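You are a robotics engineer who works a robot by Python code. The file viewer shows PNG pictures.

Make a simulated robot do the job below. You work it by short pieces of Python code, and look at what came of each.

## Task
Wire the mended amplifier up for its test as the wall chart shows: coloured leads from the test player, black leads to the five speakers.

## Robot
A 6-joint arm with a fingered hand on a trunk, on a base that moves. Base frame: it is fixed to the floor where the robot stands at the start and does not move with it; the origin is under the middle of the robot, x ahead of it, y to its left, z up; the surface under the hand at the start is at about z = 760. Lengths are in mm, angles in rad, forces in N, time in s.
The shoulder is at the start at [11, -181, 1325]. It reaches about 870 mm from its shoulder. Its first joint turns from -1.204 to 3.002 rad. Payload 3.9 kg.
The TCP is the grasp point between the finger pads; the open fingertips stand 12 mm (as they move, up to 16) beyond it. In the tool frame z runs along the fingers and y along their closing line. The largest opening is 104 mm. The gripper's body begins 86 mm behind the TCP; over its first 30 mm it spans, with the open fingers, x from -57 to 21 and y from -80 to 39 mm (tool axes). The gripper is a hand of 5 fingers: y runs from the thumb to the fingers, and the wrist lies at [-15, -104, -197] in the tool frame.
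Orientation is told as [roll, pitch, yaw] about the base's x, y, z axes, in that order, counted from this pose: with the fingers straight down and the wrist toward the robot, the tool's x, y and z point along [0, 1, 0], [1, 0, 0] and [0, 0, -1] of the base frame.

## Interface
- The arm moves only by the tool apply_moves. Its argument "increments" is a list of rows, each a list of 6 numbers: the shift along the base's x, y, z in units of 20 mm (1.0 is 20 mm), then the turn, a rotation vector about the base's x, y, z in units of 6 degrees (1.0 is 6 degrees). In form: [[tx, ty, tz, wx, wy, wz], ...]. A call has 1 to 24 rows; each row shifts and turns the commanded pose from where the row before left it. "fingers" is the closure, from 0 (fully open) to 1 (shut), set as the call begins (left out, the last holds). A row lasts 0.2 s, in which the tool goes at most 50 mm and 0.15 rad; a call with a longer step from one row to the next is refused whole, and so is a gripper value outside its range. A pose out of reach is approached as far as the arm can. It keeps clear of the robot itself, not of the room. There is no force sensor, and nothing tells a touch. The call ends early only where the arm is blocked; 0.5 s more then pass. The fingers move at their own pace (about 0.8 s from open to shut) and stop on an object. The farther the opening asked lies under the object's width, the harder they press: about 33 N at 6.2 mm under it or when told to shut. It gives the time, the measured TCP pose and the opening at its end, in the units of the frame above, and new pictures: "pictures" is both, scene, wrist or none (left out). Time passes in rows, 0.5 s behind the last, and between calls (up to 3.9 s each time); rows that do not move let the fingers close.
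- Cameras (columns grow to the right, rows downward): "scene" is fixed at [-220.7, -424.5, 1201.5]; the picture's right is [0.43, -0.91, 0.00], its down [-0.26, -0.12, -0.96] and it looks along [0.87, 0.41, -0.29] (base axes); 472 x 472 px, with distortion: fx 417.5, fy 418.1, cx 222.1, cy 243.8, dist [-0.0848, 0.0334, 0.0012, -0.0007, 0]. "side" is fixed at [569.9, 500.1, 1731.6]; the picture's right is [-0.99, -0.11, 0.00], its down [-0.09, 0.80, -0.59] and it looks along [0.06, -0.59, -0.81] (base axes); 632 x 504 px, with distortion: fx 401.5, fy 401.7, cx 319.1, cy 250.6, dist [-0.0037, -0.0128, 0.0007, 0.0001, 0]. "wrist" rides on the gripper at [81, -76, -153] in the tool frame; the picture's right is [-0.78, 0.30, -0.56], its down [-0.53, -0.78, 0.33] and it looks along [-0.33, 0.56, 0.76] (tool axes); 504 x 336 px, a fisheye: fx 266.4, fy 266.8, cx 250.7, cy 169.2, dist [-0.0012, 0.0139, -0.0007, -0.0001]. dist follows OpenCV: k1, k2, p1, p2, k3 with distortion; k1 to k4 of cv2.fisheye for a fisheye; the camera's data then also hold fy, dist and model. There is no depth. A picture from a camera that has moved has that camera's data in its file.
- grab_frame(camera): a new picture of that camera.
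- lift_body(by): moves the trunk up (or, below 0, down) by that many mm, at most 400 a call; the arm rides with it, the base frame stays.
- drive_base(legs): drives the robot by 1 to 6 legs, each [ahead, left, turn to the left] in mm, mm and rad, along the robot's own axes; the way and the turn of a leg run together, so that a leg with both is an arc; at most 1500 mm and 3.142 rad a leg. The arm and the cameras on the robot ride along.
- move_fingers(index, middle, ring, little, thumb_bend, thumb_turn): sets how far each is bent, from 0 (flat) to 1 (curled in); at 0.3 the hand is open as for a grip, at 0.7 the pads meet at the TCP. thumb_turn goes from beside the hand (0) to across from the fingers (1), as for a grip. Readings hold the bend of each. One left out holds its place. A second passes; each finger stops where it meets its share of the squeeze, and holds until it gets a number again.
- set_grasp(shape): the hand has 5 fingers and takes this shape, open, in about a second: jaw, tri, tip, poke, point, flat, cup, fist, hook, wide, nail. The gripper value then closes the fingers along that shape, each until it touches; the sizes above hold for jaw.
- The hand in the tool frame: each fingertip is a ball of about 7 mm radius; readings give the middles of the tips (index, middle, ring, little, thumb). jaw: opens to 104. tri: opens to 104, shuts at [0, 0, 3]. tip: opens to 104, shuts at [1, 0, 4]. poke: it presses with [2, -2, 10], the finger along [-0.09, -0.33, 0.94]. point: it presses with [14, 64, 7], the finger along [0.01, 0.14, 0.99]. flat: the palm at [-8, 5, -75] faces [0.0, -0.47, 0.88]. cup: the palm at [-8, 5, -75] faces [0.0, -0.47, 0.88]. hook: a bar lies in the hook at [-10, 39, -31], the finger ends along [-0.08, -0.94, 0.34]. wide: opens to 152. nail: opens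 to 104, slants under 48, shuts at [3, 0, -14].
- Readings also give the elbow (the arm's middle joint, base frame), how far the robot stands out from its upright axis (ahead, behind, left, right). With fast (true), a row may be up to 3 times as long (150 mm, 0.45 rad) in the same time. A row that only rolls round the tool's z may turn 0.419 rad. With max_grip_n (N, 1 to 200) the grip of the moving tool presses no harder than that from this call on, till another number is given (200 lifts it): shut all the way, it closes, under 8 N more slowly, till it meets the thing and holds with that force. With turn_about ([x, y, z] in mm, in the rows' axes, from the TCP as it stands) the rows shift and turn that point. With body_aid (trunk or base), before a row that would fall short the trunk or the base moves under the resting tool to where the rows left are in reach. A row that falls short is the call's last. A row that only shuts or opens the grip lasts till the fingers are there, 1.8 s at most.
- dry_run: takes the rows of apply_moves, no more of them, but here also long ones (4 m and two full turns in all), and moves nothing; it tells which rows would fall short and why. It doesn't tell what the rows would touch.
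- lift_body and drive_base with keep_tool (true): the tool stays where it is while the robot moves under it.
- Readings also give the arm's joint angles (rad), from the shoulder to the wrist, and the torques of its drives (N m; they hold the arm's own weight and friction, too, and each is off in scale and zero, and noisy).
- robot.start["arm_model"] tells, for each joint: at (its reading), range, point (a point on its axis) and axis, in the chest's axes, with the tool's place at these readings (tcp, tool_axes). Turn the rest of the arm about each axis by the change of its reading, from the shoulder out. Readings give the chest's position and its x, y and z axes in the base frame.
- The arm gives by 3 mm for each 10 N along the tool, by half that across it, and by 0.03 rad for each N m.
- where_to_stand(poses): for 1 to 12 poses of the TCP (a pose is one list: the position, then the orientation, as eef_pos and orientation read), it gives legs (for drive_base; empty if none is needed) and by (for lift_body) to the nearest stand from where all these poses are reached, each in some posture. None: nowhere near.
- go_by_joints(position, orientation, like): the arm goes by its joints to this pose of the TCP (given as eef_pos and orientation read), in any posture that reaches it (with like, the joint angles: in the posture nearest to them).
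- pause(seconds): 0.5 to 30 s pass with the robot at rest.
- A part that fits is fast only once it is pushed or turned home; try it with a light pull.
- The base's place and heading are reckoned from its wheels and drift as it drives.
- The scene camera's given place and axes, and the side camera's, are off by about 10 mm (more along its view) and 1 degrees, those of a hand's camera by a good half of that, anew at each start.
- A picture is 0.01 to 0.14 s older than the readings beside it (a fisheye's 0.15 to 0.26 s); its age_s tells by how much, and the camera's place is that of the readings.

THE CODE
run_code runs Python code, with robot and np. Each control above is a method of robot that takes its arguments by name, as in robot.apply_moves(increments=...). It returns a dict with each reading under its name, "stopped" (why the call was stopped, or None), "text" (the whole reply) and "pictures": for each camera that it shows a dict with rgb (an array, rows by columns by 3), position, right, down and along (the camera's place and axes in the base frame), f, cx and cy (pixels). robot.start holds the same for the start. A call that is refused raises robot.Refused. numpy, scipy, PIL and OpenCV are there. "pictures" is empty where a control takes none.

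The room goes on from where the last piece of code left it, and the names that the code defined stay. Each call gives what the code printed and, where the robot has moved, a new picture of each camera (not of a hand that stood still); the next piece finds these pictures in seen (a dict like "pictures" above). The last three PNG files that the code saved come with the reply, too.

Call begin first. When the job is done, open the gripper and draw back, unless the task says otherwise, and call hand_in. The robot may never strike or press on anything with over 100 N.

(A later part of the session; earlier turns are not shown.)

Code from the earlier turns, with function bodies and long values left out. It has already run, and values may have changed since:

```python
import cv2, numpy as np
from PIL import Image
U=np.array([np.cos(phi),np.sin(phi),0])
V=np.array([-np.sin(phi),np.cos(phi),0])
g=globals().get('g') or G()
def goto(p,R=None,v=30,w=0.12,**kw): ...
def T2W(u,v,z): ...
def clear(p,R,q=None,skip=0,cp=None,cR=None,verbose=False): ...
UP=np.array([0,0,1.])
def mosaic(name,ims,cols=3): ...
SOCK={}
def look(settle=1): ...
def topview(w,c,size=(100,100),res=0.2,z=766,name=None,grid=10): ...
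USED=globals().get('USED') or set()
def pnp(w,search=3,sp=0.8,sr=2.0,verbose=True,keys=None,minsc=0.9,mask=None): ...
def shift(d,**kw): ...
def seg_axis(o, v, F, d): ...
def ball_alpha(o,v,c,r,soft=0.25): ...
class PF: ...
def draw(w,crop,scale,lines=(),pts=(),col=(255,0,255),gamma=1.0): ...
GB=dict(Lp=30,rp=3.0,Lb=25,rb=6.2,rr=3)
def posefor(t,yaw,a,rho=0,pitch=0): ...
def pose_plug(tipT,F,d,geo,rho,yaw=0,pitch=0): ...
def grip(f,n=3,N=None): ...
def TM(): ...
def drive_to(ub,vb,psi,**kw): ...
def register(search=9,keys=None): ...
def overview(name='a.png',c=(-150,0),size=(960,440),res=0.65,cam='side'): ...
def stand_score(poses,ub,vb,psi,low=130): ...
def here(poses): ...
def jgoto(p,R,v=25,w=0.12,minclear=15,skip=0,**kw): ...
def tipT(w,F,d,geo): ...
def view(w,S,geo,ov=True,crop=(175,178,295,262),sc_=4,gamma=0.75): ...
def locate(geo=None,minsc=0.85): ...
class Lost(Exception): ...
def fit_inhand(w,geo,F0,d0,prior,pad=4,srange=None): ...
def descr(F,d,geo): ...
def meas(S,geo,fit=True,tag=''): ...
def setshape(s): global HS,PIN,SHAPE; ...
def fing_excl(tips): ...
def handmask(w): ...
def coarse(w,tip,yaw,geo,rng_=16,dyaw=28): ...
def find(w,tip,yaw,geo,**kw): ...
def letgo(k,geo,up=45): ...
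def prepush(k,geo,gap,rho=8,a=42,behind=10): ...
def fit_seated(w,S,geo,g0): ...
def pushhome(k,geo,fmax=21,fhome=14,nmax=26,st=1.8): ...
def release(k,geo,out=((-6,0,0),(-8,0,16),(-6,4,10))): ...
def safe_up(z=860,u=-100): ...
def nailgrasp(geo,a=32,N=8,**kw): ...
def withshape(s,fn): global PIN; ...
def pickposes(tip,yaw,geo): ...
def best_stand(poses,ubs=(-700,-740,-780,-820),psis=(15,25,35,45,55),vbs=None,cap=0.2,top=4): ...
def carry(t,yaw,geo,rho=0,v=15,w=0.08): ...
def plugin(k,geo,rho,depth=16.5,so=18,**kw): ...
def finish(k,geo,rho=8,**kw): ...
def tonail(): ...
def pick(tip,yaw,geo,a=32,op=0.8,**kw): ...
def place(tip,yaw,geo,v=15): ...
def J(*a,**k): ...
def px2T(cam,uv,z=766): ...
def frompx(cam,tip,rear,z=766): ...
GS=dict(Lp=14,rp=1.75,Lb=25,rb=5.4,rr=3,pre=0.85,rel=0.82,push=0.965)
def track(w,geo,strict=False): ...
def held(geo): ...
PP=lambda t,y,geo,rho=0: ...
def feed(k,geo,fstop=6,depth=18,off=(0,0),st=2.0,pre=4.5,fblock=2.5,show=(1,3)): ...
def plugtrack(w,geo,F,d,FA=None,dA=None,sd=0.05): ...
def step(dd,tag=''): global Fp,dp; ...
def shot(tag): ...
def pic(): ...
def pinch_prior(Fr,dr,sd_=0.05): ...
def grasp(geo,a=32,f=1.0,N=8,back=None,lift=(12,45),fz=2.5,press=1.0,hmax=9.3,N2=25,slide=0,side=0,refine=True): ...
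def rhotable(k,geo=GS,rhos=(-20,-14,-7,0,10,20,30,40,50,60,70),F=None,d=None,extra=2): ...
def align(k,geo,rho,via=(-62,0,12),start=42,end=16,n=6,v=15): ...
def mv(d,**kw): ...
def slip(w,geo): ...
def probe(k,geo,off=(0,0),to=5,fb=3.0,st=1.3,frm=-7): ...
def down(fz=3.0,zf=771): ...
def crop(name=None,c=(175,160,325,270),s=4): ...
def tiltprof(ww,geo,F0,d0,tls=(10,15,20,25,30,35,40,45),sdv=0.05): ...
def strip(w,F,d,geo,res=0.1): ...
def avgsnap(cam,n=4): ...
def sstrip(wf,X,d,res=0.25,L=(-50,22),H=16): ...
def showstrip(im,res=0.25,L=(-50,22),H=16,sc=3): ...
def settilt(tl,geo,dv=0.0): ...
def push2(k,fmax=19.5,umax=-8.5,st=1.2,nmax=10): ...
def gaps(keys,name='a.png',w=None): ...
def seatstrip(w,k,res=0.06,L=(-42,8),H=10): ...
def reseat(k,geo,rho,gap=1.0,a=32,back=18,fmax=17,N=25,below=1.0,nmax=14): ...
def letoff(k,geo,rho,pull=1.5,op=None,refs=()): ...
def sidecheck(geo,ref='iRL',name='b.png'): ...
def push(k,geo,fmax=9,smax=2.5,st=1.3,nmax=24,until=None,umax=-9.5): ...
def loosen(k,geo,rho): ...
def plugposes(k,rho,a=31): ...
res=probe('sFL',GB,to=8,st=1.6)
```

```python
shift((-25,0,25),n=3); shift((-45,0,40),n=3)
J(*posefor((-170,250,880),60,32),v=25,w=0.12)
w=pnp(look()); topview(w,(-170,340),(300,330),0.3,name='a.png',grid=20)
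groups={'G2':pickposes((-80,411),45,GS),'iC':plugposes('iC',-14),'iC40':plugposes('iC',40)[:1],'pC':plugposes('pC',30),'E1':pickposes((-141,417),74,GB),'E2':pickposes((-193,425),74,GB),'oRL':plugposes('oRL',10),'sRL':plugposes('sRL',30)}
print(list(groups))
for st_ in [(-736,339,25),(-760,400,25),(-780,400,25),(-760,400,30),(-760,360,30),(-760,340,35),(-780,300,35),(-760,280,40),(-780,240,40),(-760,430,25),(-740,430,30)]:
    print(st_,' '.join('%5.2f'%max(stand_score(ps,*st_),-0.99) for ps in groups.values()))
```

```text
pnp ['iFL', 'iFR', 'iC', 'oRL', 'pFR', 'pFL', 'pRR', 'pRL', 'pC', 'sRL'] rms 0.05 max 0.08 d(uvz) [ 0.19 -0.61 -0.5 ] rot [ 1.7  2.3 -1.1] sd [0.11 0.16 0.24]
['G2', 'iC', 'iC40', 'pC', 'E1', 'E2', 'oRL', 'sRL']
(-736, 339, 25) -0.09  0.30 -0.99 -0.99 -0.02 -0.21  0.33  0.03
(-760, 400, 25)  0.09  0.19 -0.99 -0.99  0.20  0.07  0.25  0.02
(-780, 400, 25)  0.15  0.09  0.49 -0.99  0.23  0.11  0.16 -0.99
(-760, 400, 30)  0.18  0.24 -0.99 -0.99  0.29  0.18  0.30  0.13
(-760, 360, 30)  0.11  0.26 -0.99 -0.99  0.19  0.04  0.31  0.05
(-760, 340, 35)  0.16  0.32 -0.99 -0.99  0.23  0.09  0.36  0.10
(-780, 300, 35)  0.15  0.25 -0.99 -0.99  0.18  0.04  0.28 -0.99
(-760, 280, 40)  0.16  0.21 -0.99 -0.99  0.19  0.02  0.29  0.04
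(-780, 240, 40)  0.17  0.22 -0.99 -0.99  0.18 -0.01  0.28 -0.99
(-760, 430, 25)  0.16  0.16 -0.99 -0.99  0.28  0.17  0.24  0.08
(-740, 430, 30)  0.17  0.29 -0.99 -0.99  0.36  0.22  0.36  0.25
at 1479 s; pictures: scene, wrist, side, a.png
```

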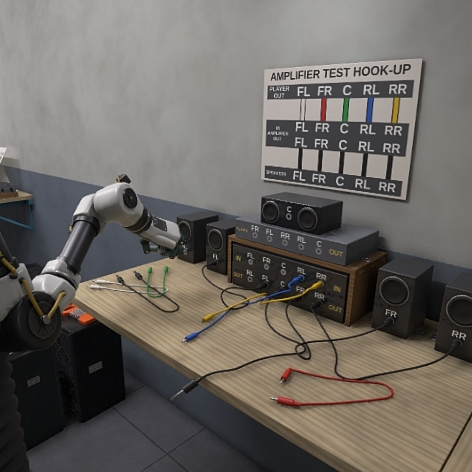

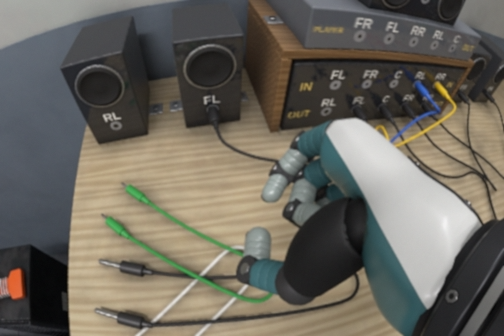

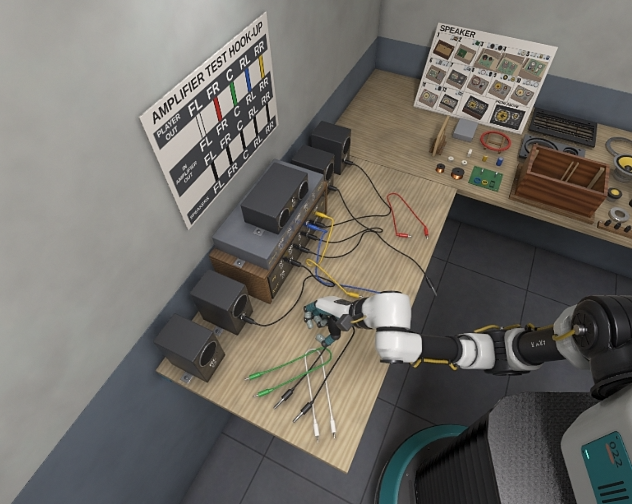

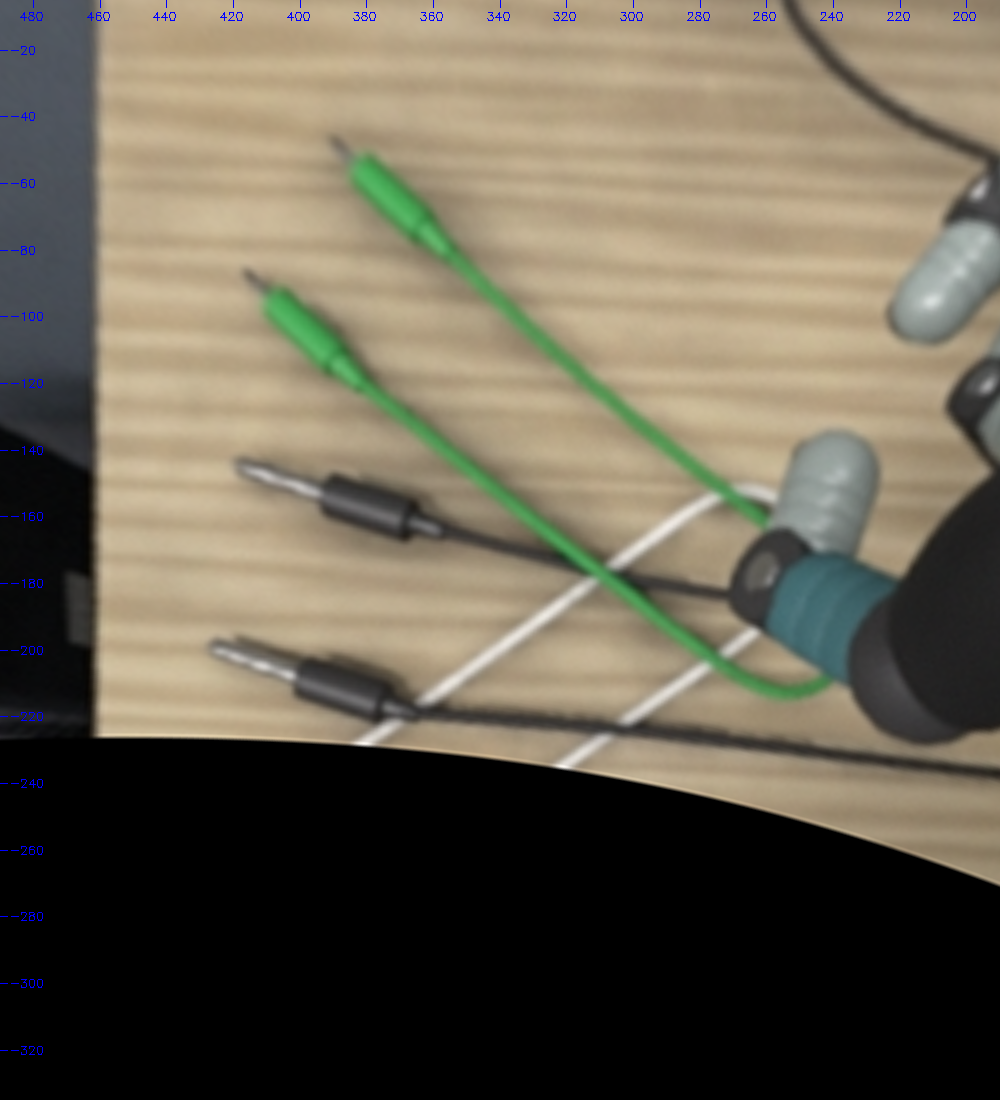

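```python
groups={'G2':pickposes((-86,416),47,GS),'iC':plugposes('iC',-14),'iC20':plugposes('iC',20)[:1],'iC35':plugposes('iC',35)[:1],'pC0':plugposes('pC',0),'pC30':plugposes('pC',30)}
print(list(groups))
for st_ in [(-780,240,40),(-800,240,35),(-820,260,30),(-820,300,30),(-800,200,40),(-780,180,45),(-780,140,45),(-820,200,40),(-760,120,50)]:
    print(st_,' '.join('%5.2f'%max(stand_score(ps,*st_),-0.99) for ps in groups.values()))
```

```text
['G2', 'iC', 'iC20', 'iC35', 'pC0', 'pC30']
(-780, 240, 40)  0.15  0.22 -0.99 -0.99 -0.99 -0.99
(-800, 240, 35)  0.11  0.16  0.43  0.20  0.32 -0.99
(-820, 260, 30)  0.09 -0.03  0.43  0.54  0.16  0.16
(-820, 300, 30)  0.15 -0.03  0.50  0.52  0.12 -0.99
(-800, 200, 40)  0.15  0.20  0.26 -0.99 -0.99 -0.99
(-780, 180, 45)  0.18  0.12 -0.99 -0.99 -0.99 -0.99
(-780, 140, 45)  0.14  0.12  0.01 -0.99 -0.99 -0.99
(-820, 200, 40)  0.19  0.11  0.38  0.05 -0.99 -0.99
(-760, 120, 50)  0.17 -0.00 -0.99 -0.99 -0.99 -0.99
at 1479 s; pictures: none, as the robot has not moved
```

```python
drive_to(-802,240,35.5); look(2); w2=register()
ok=pick((-86,416),47,GS,a=30,op=0.82,back=15)
```

```text
base [-805.1  238.6   35.1]
pnp ['iFL', 'iFR', 'iC', 'oRL', 'pFR', 'pFL', 'pRR', 'pRL', 'pC', 'sRL'] rms 0.03 max 0.07 d(uvz) [-1.   -1.35  1.67] rot [ 4.4  3.7 -0.4] sd [0.16 0.22 0.45]
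pnp ['iFL', 'iFR', 'iC', 'oRL', 'pFR', 'pFL', 'pRR', 'pRL', 'pC', 'sRL'] rms 0.03 max 0.06 d(uvz) [-0.   -0.08  1.24] rot [5.  4.5 0.2] sd [0.16 0.22 0.42]
frame -19.701616026909527 [ 707.54 -171.45    0.13] base [-806.1  237.3   35.1]
coarse 0.50 plug tip [-86.8 418. ] yaw 46.4 moved [-0.3 -0.5] -0.6
plug tip [-87.7 417.3] yaw 45.7 moved [-0.8 -0.7] -0.7
tilt 30 tips above table 7.5 rings 5 [-0.  -0.1  4.1]
tips [4.1, 9.5, -15.3] [2.5, -10.2, -16.3]
table tip [26.3 -1.3  0.6] F [14.5 -1.1 -6.3] tilt 30.2 side -0.5 rms 1.23 grip at 14.5, axis below 2.6
lift  tip [26.2 -2.6  0.9] F [14.4 -2.  -6. ] tilt 30.3 side -2.3 rms 1.16 tips [  3.6   9.6 -14.1] [  1.9 -10.1 -16.2]
lift  tip [26.2 -2.6  0.7] F [14.4 -1.9 -6.1] tilt 30.2 side -2.7 rms 1.22 tips [  3.6   9.6 -14.1] [  1.9 -10.1 -16.2]
at 1505 s; pictures: scene, wrist, side, a.png
```

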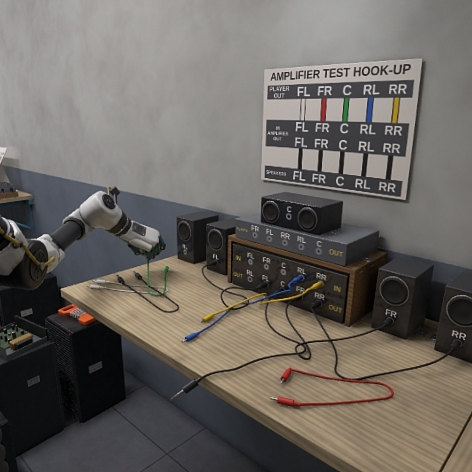

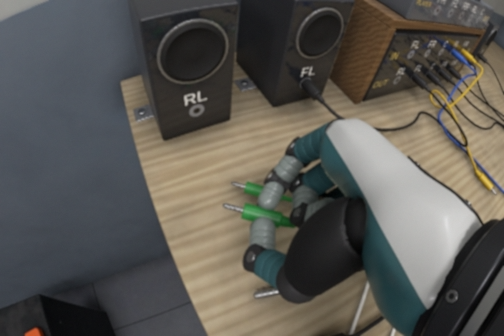

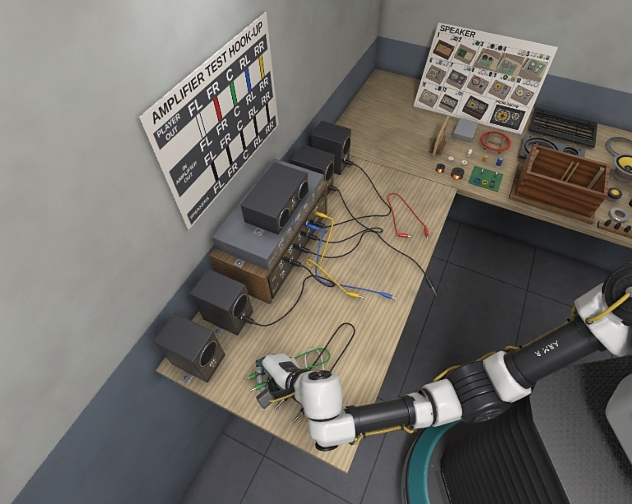

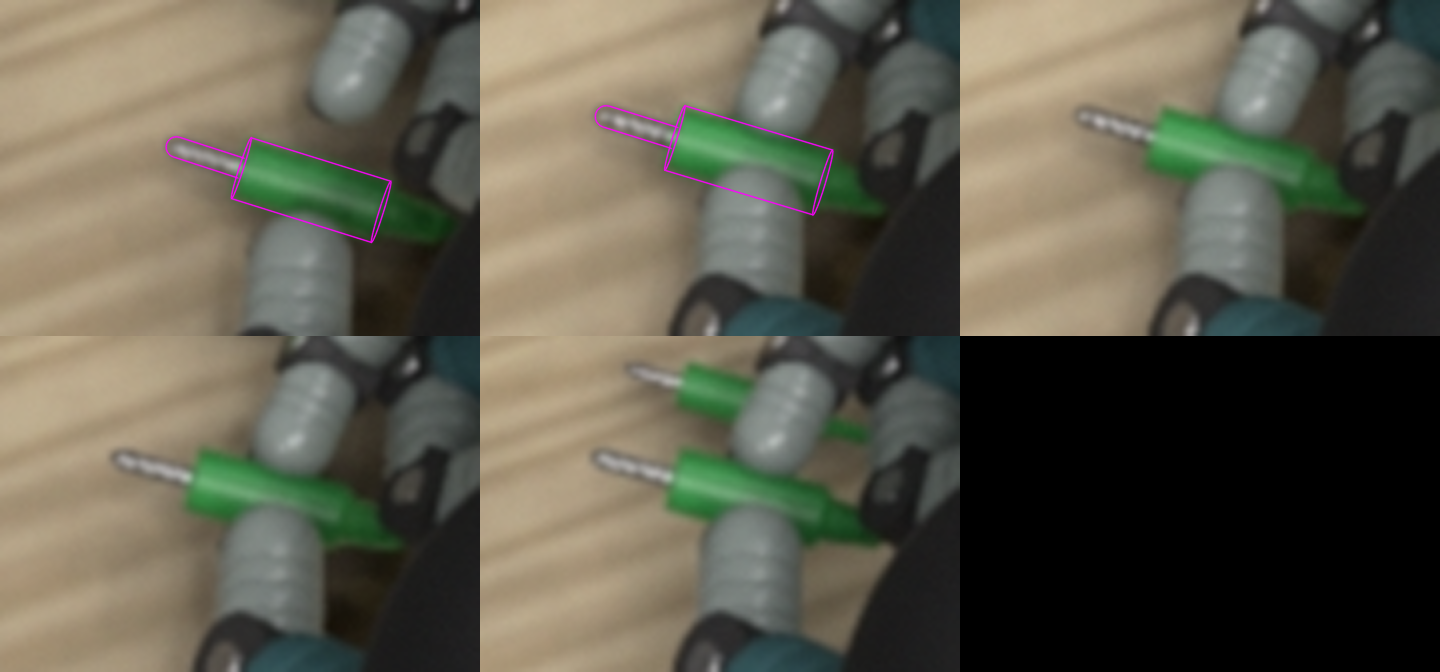

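```python
def bestyaw(t,geo,yaws=(0,20,40,60,80,100,120,140),rho=0):
    print(t,[(y,here([PP(t,y,geo,rho)])[0]) for y in yaws])
for t in ((-170,400,850),(-230,300,860),(-220,170,860),(-150,50,860)): bestyaw(t,GS)
```

```text
(-170, 400, 850) [(0, -0.03), (20, -0.05), (40, -0.03), (60, 0.04), (80, 0.19), (100, 0.38), (120, 0.53), (140, np.float64(0.4))]
(-230, 300, 860) [(0, -0.08), (20, -0.14), (40, -0.14), (60, 0.02), (80, 0.28), (100, 0.42), (120, 0.55), (140, np.float64(0.63))]
(-220, 170, 860) [(0, 0.07), (20, 0.14), (40, 0.32), (60, 0.28), (80, None), (100, None), (120, None), (140, np.float64(0.59))]
(-150, 50, 860) [(0, 0.09), (20, 0.33), (40, None), (60, None), (80, None), (100, None), (120, np.float64(0.44)), (140, np.float64(0.24))]
at 1505 s; pictures: none, as the robot has not moved
```

```python
carry((-160,390,850),75,GS)
carry((-215,290,860),72,GS)
carry((-200,170,860),45,GS)
carry((-130,50,862),15,GS)
S=SOCK['iC']; g.bias=np.zeros(3)
J(*pose_plug(S+[-45,8,14],g.F,g.d,GS,32),v=12,w=0.08)
w=look(); track(w,GS); print(descr(g.F,g.d,GS)); tiltprof(w,GS,g.F,g.d,tls=(15,20,25,30,35,40))
Image.fromarray(view(w,S,GS,crop=(170,170,300,261),sc_=6)).save('a.png'); sidecheck(GS)
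```

```text
carry tip [26.5  0.1  1.1] F [14.7 -0.7 -5.8] tilt 30.2 side 3.6 rms 1.43
carry tip [26.5  0.   1.3] F [14.7 -0.9 -5.6] tilt 30.2 side 3.9 rms 2.92
carry tip [26.4  0.3  1. ] F [14.6 -0.6 -5.9] tilt 30.1 side 3.8 rms 1.46
carry tip [26.1  0.2  1. ] F [14.3 -0.8 -5.8] tilt 30.1 side 4.3 rms 1.39
poor fit 7.47, kept the old pose
tip [26.1  0.2  1. ] F [14.3 -0.8 -5.8] tilt 30.1 side 4.3 rms 7.47
15:6.895(10.0) 20:6.916(12.3) 25:7.464(7.4) 30:7.479(9.0) 35:7.523(10.0) 40:7.534(11.4)
side gain 0.65
at 1532 s; pictures: scene, wrist, side, c.png, a.png, b.png
```

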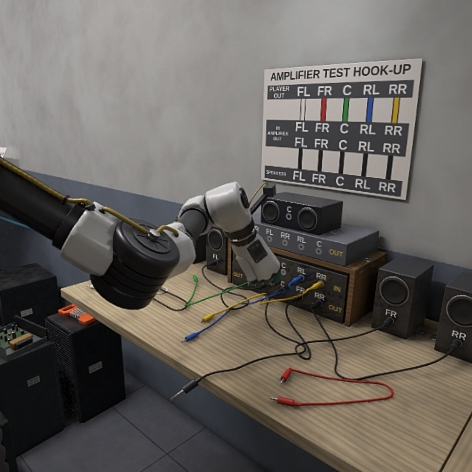

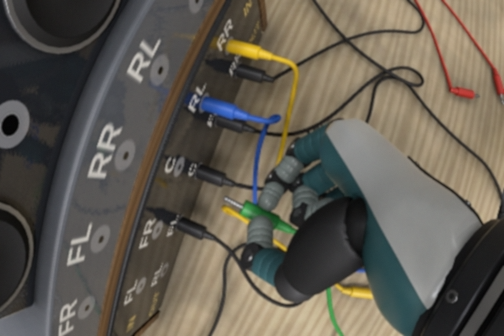

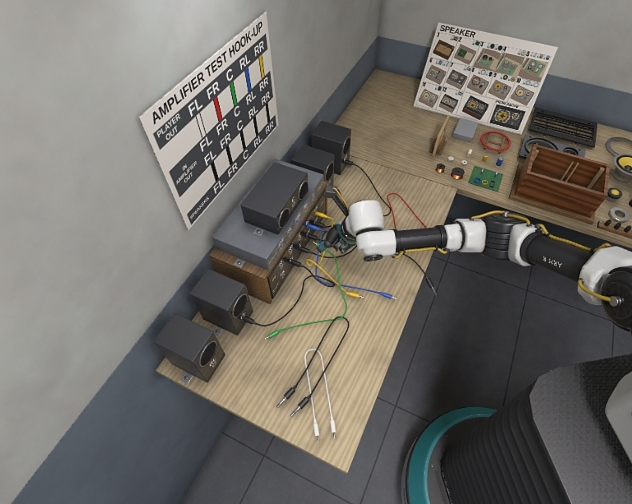

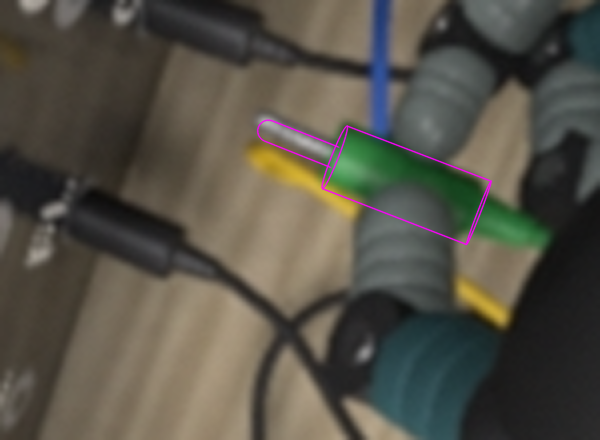

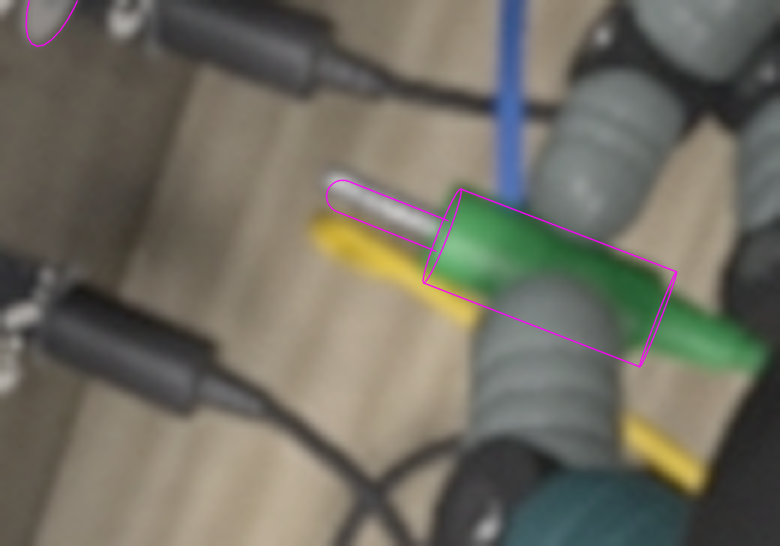

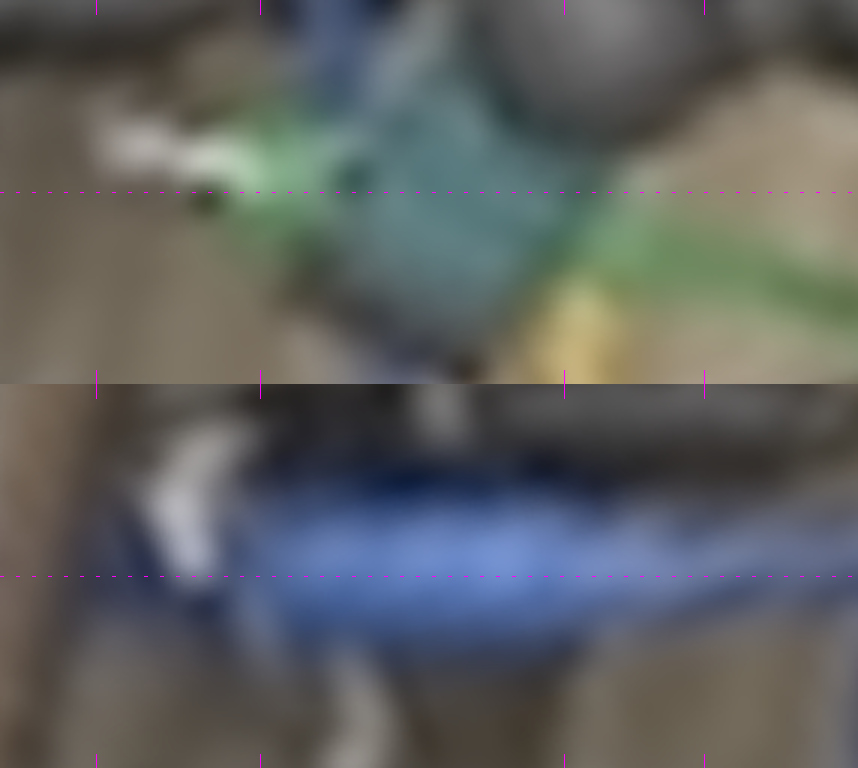

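```python
src='''
def othermask(rgb,col):
    I=cv2.GaussianBlur(rgb.astype(np.float32),(0,0),0.6); s=I.sum(2)+15; r,gg,b=(I[...,0]+5)/s,(I[...,1]+5)/s,(I[...,2]+5)/s
    C={'yellow':(b<0.20)&(r>0.40)&(gg>0.33)&(s>150),'blue':(b>0.42),'green':(gg>0.43)&(r<0.33),'red':(r>0.52)&(gg<0.28)}
    m=np.zeros(s.shape,bool)
    for k,v in C.items():
        if k!=col: m|=v
    return cv2.dilate(m.astype(np.uint8),cv2.getStructuringElement(cv2.MORPH_ELLIPSE,(5,5)))>0
if not hasattr(PF,'_sm'): PF._sm=PF.setmask
def _setmask(s,F,d,geo,pad=None):
    pad=pad or s.pad; a,m,b=seg_axis(s.o,s.v,F,d); a=s.ds(a);m=s.ds(m)
    r=np.where(a<3,geo['rb'],geo['rp']); M=(np.abs(m)<r+pad)&(a>s.sr[0])&(a<s.sr[1])
    for c,rr in s.excl: M&=s.ds(ball_alpha(s.o,s.v,np.array(c,float),rr))<0.5
    if getattr(g,'col',None):
        M2=M&~othermask(s.I,g.col)
        if M2.sum()>0.4*M.sum(): M=M2
    s.M=M; s.a=a[M]/20; s.m=m[M]/10
PF.setmask=_setmask
'''
open('lib33.py','w').write(src); exec(src)
g.col='green'
settilt(16,GS); w=look(0); tiltprof(w,GS,g.F,g.d,tls=(5,10,15,20,25,30))
Image.fromarray(view(w,S,GS,crop=(170,170,300,261),sc_=6)).save('a.png'); sidecheck(GS)
```

```text
set tip [29.6 -0.  -4.2] F [16.5 -1.5 -7.9] tilt 16.1 side 6.2 rms 1.47
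5:1.765(2.2) 10:1.522(4.0) 15:1.391(5.8) 20:1.364(7.5) 25:1.422(9.5) 30:1.551(11.3)
side gain 0.60
at 1533 s; pictures: scene, wrist, side, a.png, b.png
```

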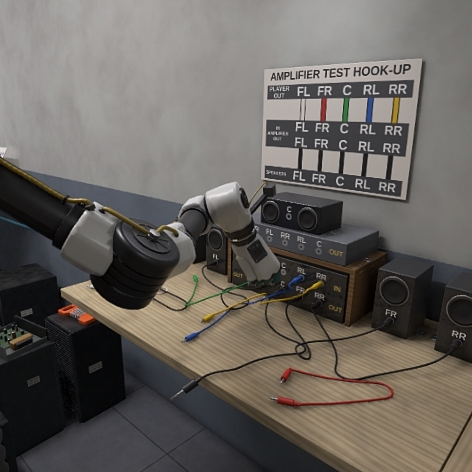

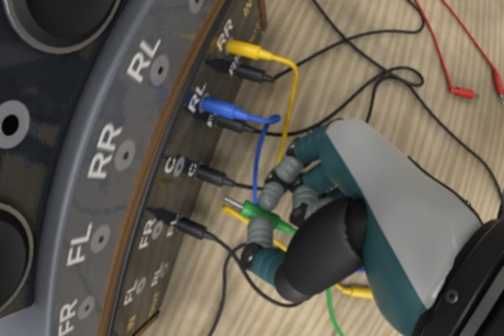

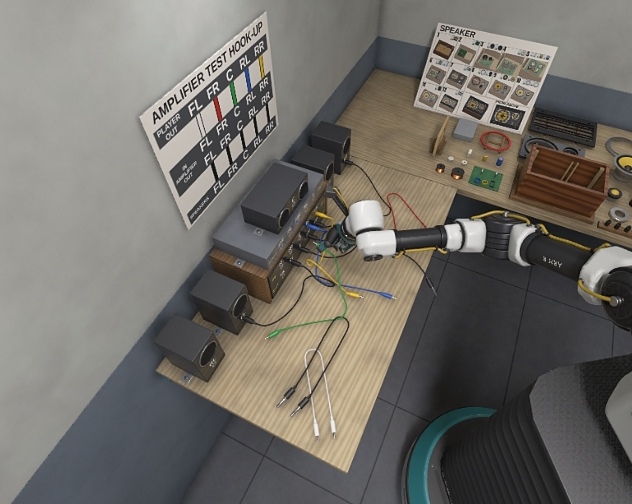

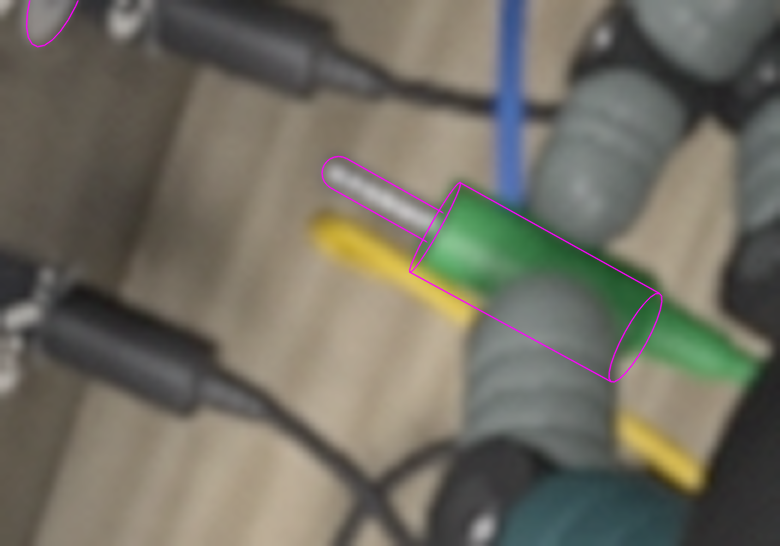

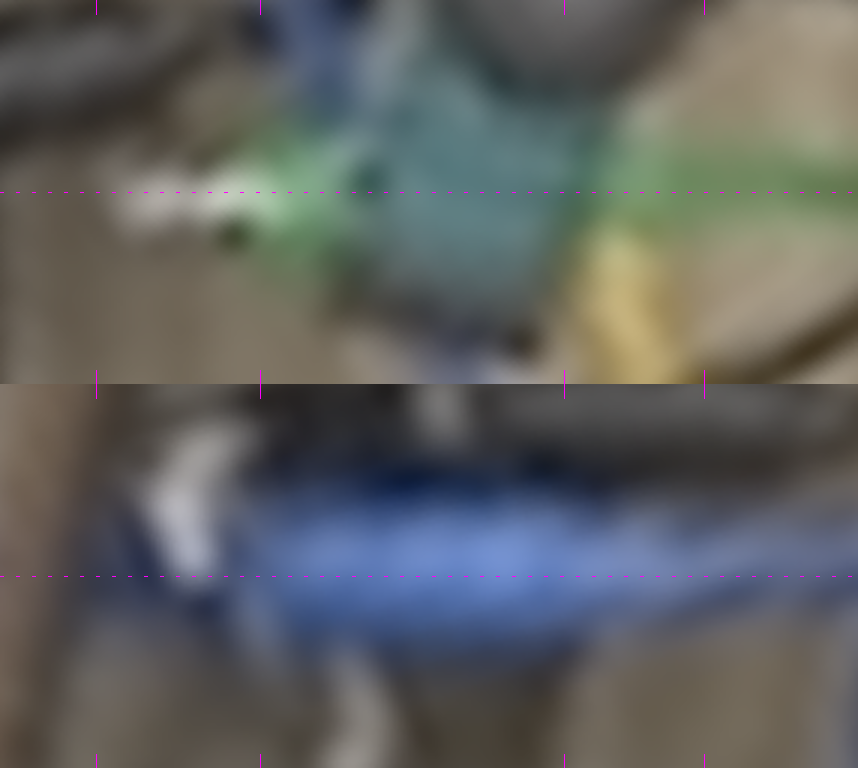

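```python
overview('b.png',c=(-170,190),size=(520,340),res=0.42)
settilt(19,GS); ims=[]
for i in range(6):
    w=look(3); F,d,s=fit_inhand(w,GS,g.F,g.d,pinch_prior(g.FA,g.dA)); print(g.r['time'],descr(F,d,GS),g.r['opening'],w['tips'][0],w['tips'][4]); ims.append(draw(w,(205,185,305,245),4,gamma=0.8))
mosaic('a.png',ims,3)
```

```text
set tip [29.1  0.6 -2.9] F [16.3 -1.1 -7.3] tilt 19.0 side 7.0 rms 1.48
1533.2 tip [29.1  0.6 -2.9] F [16.3 -1.1 -7.3] tilt 19.0 side 7.1 rms 1.43 6.5 [  3.7  10.5 -13.8] [  4.1 -10.4 -15.3]
1533.9 tip [29.1  0.6 -2.9] F [16.3 -1.1 -7.3] tilt 19.0 side 7.1 rms 1.32 6.5 [  3.7  10.5 -13.8] [  4.1 -10.4 -15.3]
1534.6 tip [29.2  0.6 -2.9] F [16.3 -1.1 -7.3] tilt 19.0 side 7.0 rms 1.27 6.5 [  3.7  10.5 -13.8] [  4.1 -10.4 -15.3]
1535.3 tip [29.1  0.6 -2.9] F [16.3 -1.1 -7.3] tilt 19.0 side 7.1 rms 1.47 6.5 [  3.7  10.5 -13.8] [  4.1 -10.4 -15.3]
1536.0 tip [29.1  0.6 -2.9] F [16.3 -1.1 -7.3] tilt 19.0 side 7.0 rms 1.43 6.5 [  3.7  10.5 -13.8] [  4.1 -10.4 -15.3]
1536.7 tip [29.1  0.6 -2.9] F [16.3 -1.1 -7.3] tilt 19.0 side 7.1 rms 1.54 6.5 [  3.7  10.5 -13.8] [  4.1 -10.4 -15.3]
at 1537 s; pictures: scene, wrist, side, b.png, a.png
```

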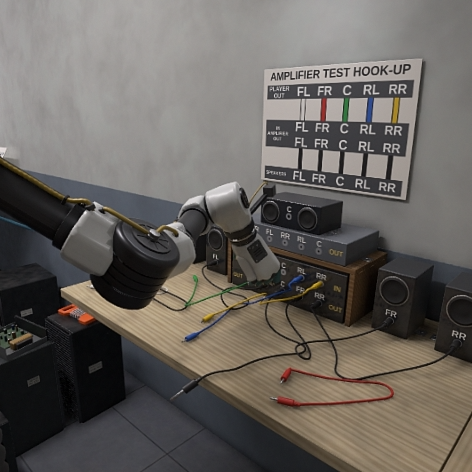

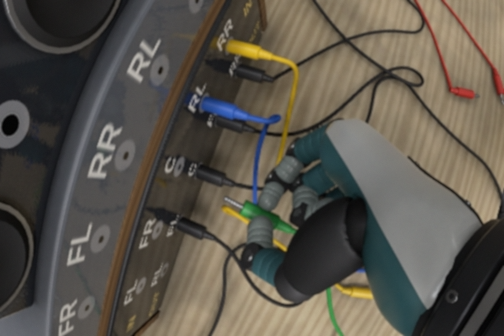

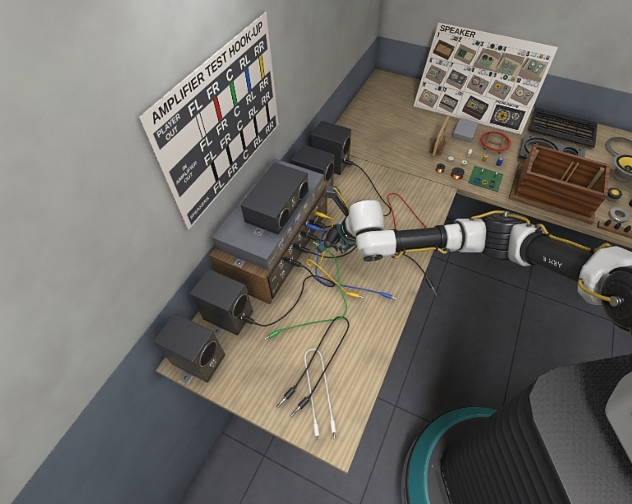

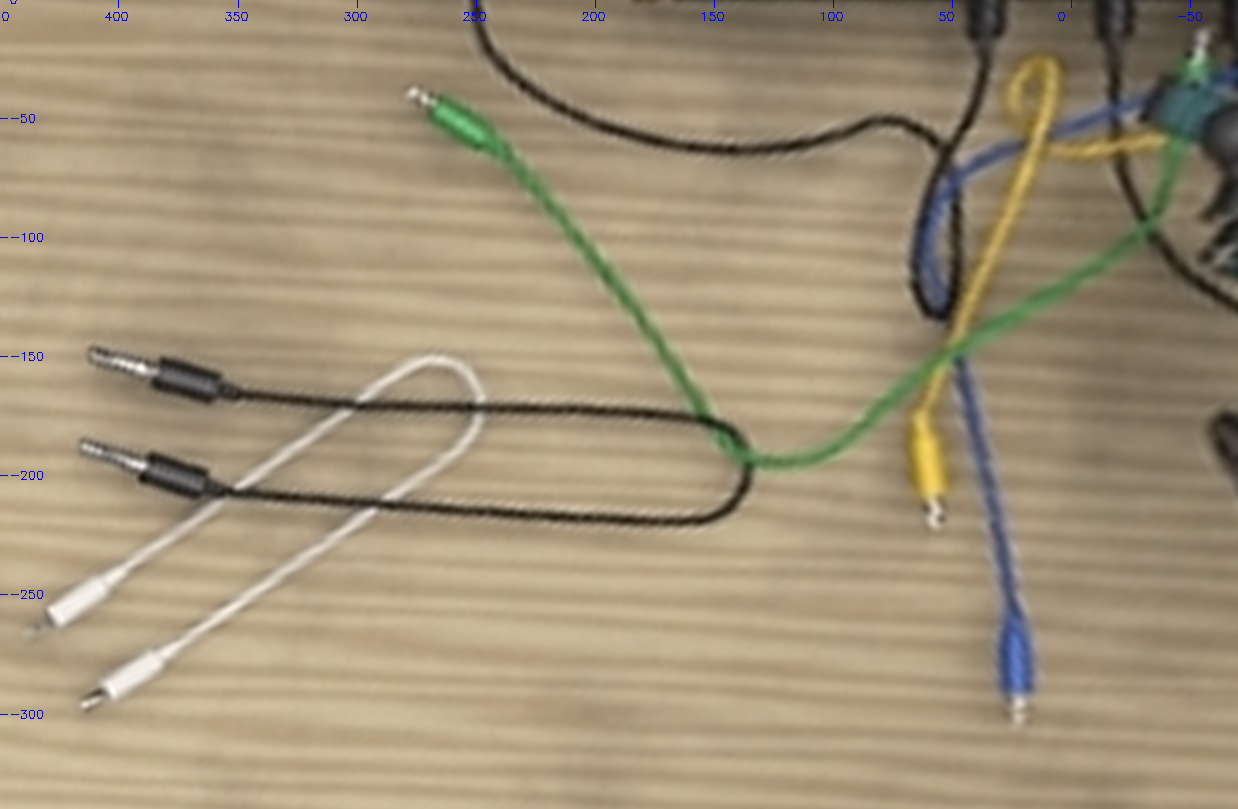

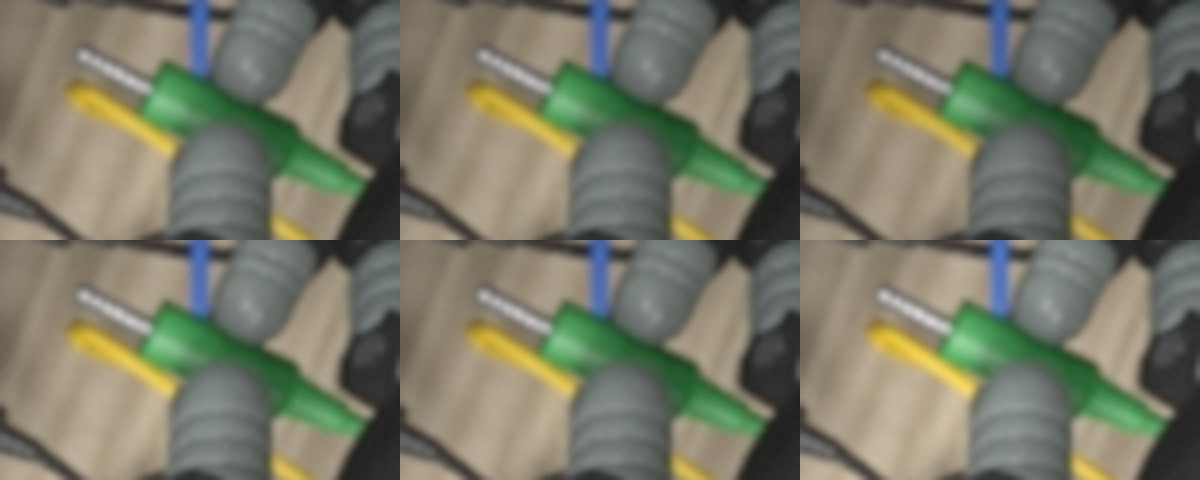

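```python
src='''
def vpose(t,geo,rho,av=None):
    d=g.d
    if av is not None:
        sd=np.arcsin(g.d[1]); d=np.array([np.cos(np.radians(av))*np.cos(sd),np.sin(sd),np.sin(np.radians(av))*np.cos(sd)])
    return pose_plug(np.array(t,float),g.F+(g.d-d)*geo['Lp'],d,geo,rho)
def align(k,geo,rho,via=(-62,0,12),start=42,end=16,n=6,v=15,av=None):
    S=SOCK[k]; g.bias=np.zeros(3); g.rho=rho
    if via is not None and jgoto(*vpose(S+via,geo,rho,av),v=v,w=0.08) is None: raise RuntimeError('no approach')
    goto(*vpose(S+[-start-6,0,0],geo,rho,av),v=10); w,rel,ang=meas(S,geo); ims=[view(w,S,geo,crop=(170,170,300,261),sc_=4)]
    p,R=vpose(S+[-start,0,0],geo,rho,av); goto(p+g.p-w['p'],R,v=8)
    c=np.zeros(3); Os=[]; Ws=[]; st=(start-end)/n
    for it in range(n+1):
        w=locate(geo); track(w,geo); Ws.append((w,c.copy()))
        Os=[tipT(x,g.F,g.d,geo)-S-cc for x,cc in Ws[-4:]]; wt=[1.0 if x['nr']>=2 else 0.4 for x,cc in Ws[-4:]]; est=np.average(Os,0,wt)+c
        print('  r',w['nr'],'rel',(Os[-1]+c).round(1),'est',est.round(1),descr(g.F,g.d,geo))
        if np.abs(est[1:]).max()>6: raise Lost('large offset')
        if it==n: break
        d=np.array([st,-est[1],-est[2]]); shift(d); c+=d
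    dw=w['R']@g.d; g.ang=np.degrees([np.arcsin(dw@V),np.arcsin(dw@UP)]); print('ang',g.ang.round(1),'bias',g.bias.round(1))
    ims.append(view(w,S,geo,crop=(170,170,300,261),sc_=4)); g.ims=ims; g.est=est; g.wal=w; mosaic('a.png',ims,2); return est
'''
open('lib33.py','a').write(src); exec(src)
for rho in (25,32):
    ps=vpose(S+[11,0,0],GS,rho,27); print(rho,here([vpose(S+[-36,0,0],GS,rho,27),ps]),clear(*ps,skip=6))
est=align('iC',GS,30,via=None,start=30,end=14,n=4,av=27)
sidecheck(GS)
```

```text
25 [np.float64(0.5), np.float64(0.34)] (8.9, 'spkC', 20)
32 [np.float64(0.51), np.float64(0.35)] (8.5, 'spkC', 20)
 rings 8 tip [28.8 -0.5 -3.5] F [15.9 -1.3 -8. ] tilt 19.1 side 3.2 rms 2.15 | rel [-38.7   0.6   1. ] ang [-1.1  8.5]
  r 5 rel [-29.5  -0.   -0.2] est [-29.5  -0.   -0.2] tip [28.8 -0.5 -3.6] F [15.8 -1.2 -8.1] tilt 19.0 side 2.8 rms 2.13
  r 5 rel [-25.2  -0.8   0.5] est [-25.4  -0.5   0.1] tip [28.7  0.  -3.5] F [15.7 -1.1 -8. ] tilt 19.0 side 4.7 rms 2.00
  r 5 rel [-20.9  -1.1   0.5] est [-21.1  -0.6  -0.1] tip [28.7  0.5 -3.2] F [15.8 -1.  -7.7] tilt 19.0 side 6.3 rms 1.98
  r 5 rel [-17.3   0.4   0. ] est [-17.3   0.6   0.3] tip [28.6 -0.2 -3.3] F [15.7 -1.4 -7.7] tilt 19.0 side 5.0 rms 1.82
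  r 3 rel [-13.2   0.7   0.8] est [-13.2   0.2   0.6] tip [28.7 -0.6 -3.5] F [15.7 -1.5 -7.9] tilt 19.0 side 3.5 rms 1.78
ang [-3.8  6.3] bias [-0.3 -0.1 -0.2]
side gain 0.59
at 1546 s; pictures: scene, wrist, side, a.png, b.png
```

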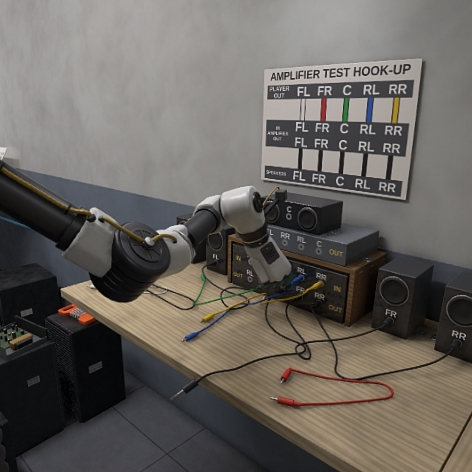

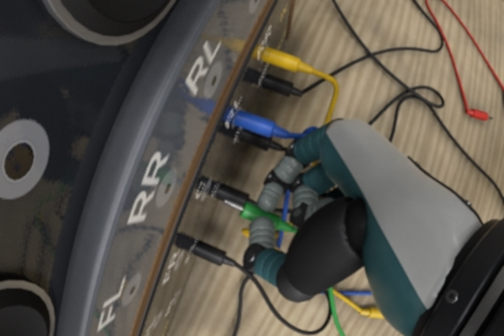

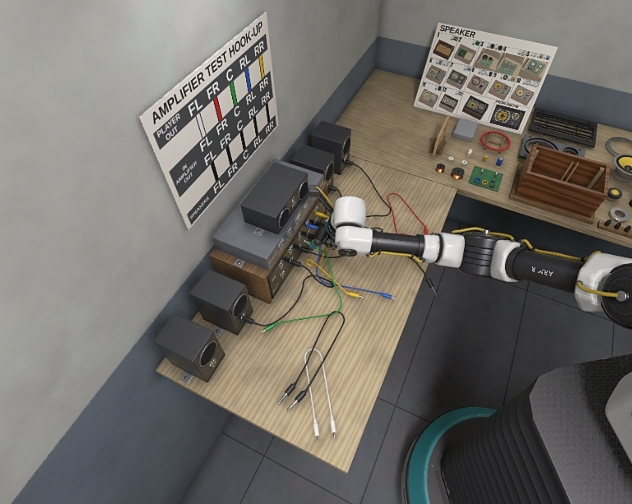

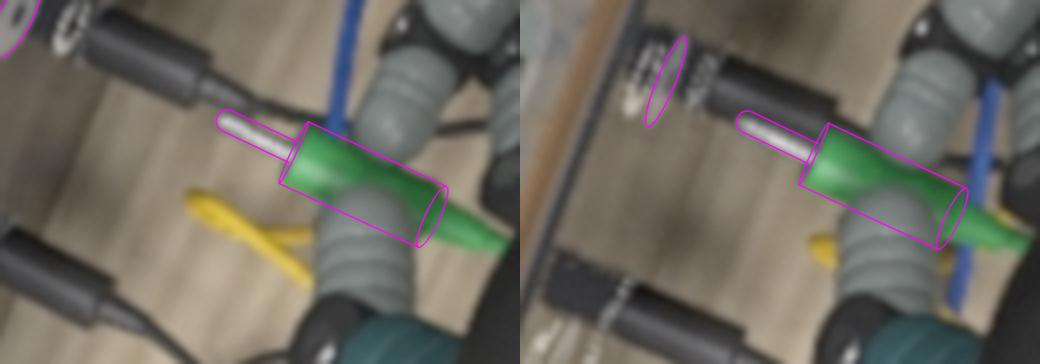

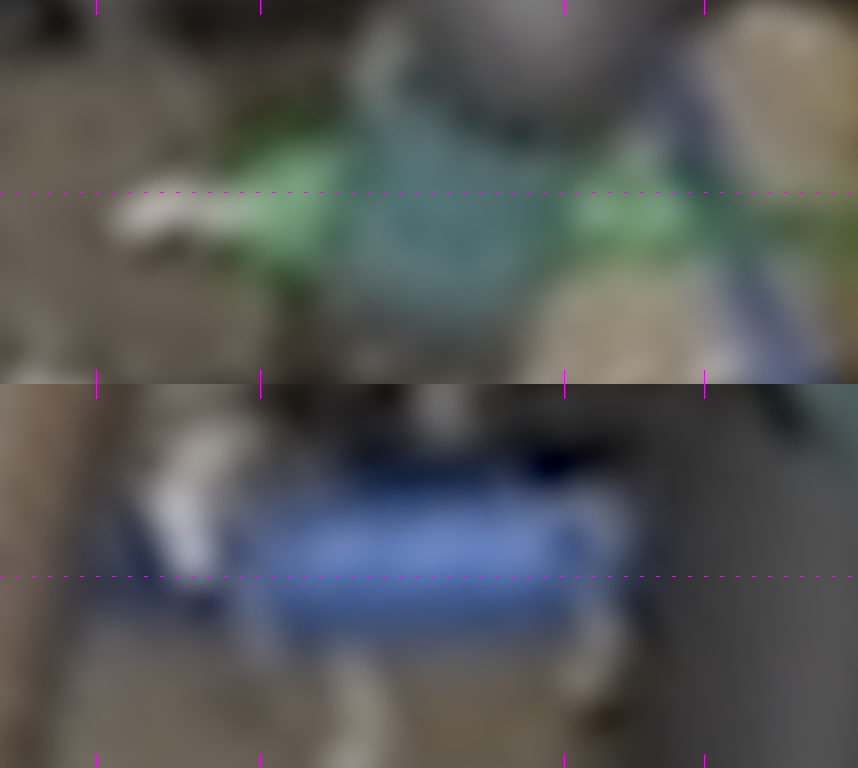

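```python
src='''
def axischeck(k,geo,refs=('iRL',),name='b.png'):
    wf=avgsnap('side',4); S=SOCK[k]; L=(-50,geo['Lp']+22); X=T2W(*(S+[g.est[0]-geo['Lp'],0,0]))
    im1,e2=sstrip(wf,X,U,L=L,H=12); ims=[showstrip(im1,L=L)]
    for r in refs: ims.append(showstrip(sstrip(wf,T2W(*SOCK[r]),U,L=L,H=12)[0],L=L))
    print('e2',(TM().T@e2).round(2),'est',g.est.round(1),'expect %.1f'%((TM().T@e2)[1:]@g.est[1:])); mosaic(name,ims,1)
'''
open('lib33.py','a').write(src); exec(src)
axischeck('iC',GS,refs=('iRL','oFL','iFR','iFL'))
for i in range(3):
    w=locate(GS); track(w,GS); print(w['nr'],(tipT(w,g.F,g.d,GS)-S).round(1),descr(g.F,g.d,GS),[o[0] for o in w['ob']])
```

```text
e2 [-0.   -0.83  0.55] est [-13.2   0.2   0.6] expect 0.1
4 [-13.5   1.    0.6] tip [28.7 -1.  -3.4] F [15.7 -1.7 -7.9] tilt 19.0 side 2.9 rms 1.86 ['iFL', 'oRL', 'pFL', 'pRL']
4 [-13.5   1.    0.7] tip [28.7 -1.1 -3.5] F [15.8 -1.7 -7.9] tilt 19.0 side 2.6 rms 1.78 ['iFL', 'oRL', 'pFL', 'pRL']
4 [-13.4   0.9   0.6] tip [28.7 -1.  -3.5] F [15.8 -1.7 -7.9] tilt 19.0 side 2.8 rms 1.76 ['iFL', 'oRL', 'pFL', 'pRL']
at 1547 s; pictures: scene, wrist, side, b.png
```

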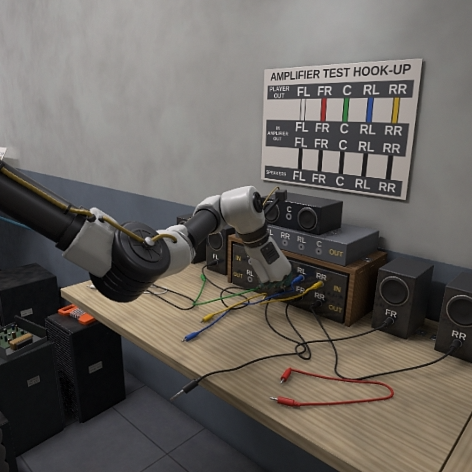

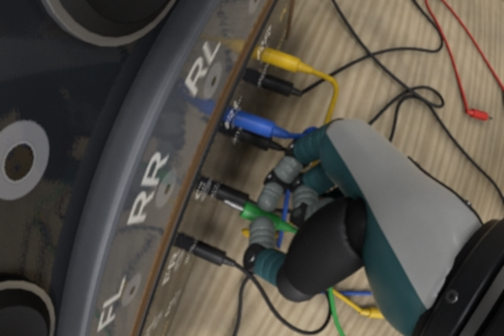

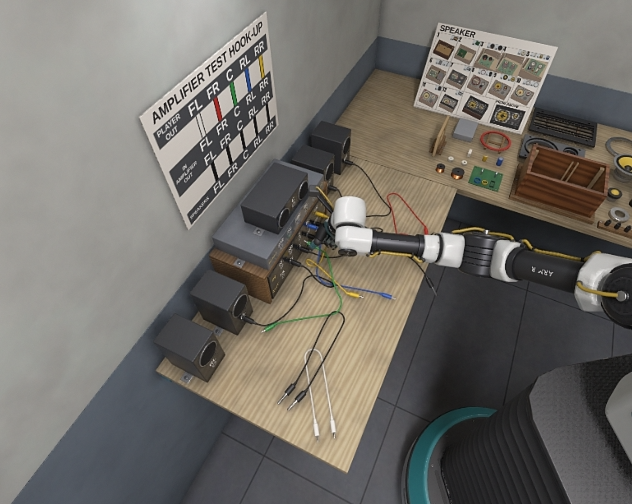

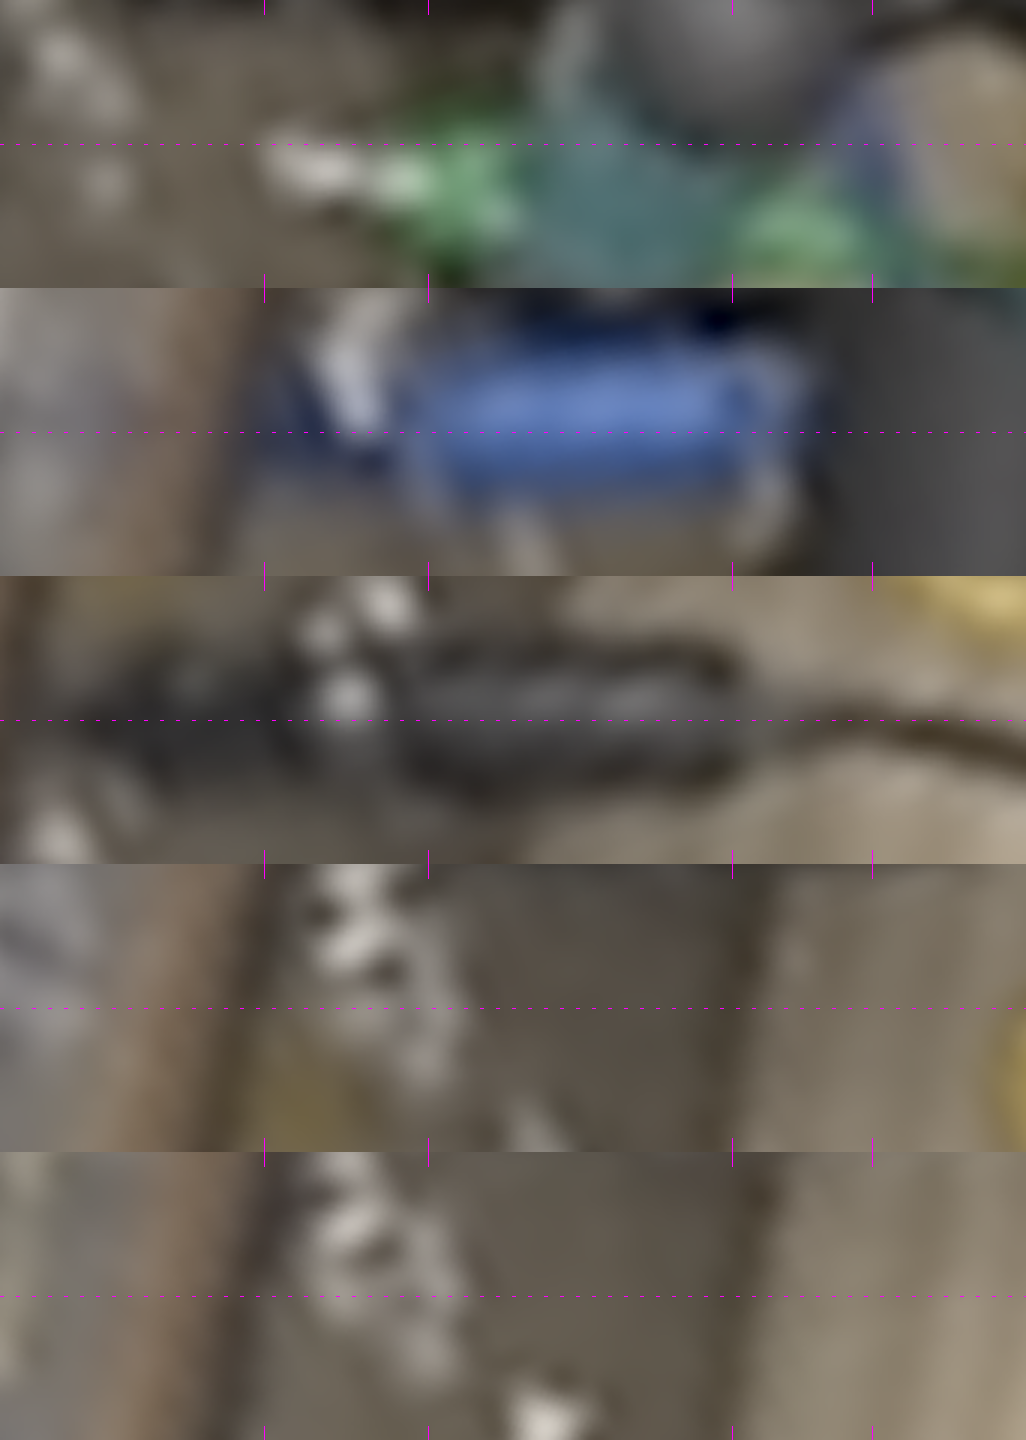

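```python
g.est=np.array([-13.4,0.8,-1.1])
res=probe('iC',GS,to=4.0,fb=3.2)
```

```text
-5.7:0.2|0.0,-1 -4.4:0.5|0.0,-2 -3.1:0.6|-0.0,-1 -1.8:0.8|0.0,-1 -0.5:1.1|-0.0,-2 0.8:0.8|0.0,-2 2.1:-1.3|0.0,0 3.4:0.9|0.0,-1 4.7:3.1|0.4,-2 in
at 1556 s; pictures: scene, wrist, side, b.png
```

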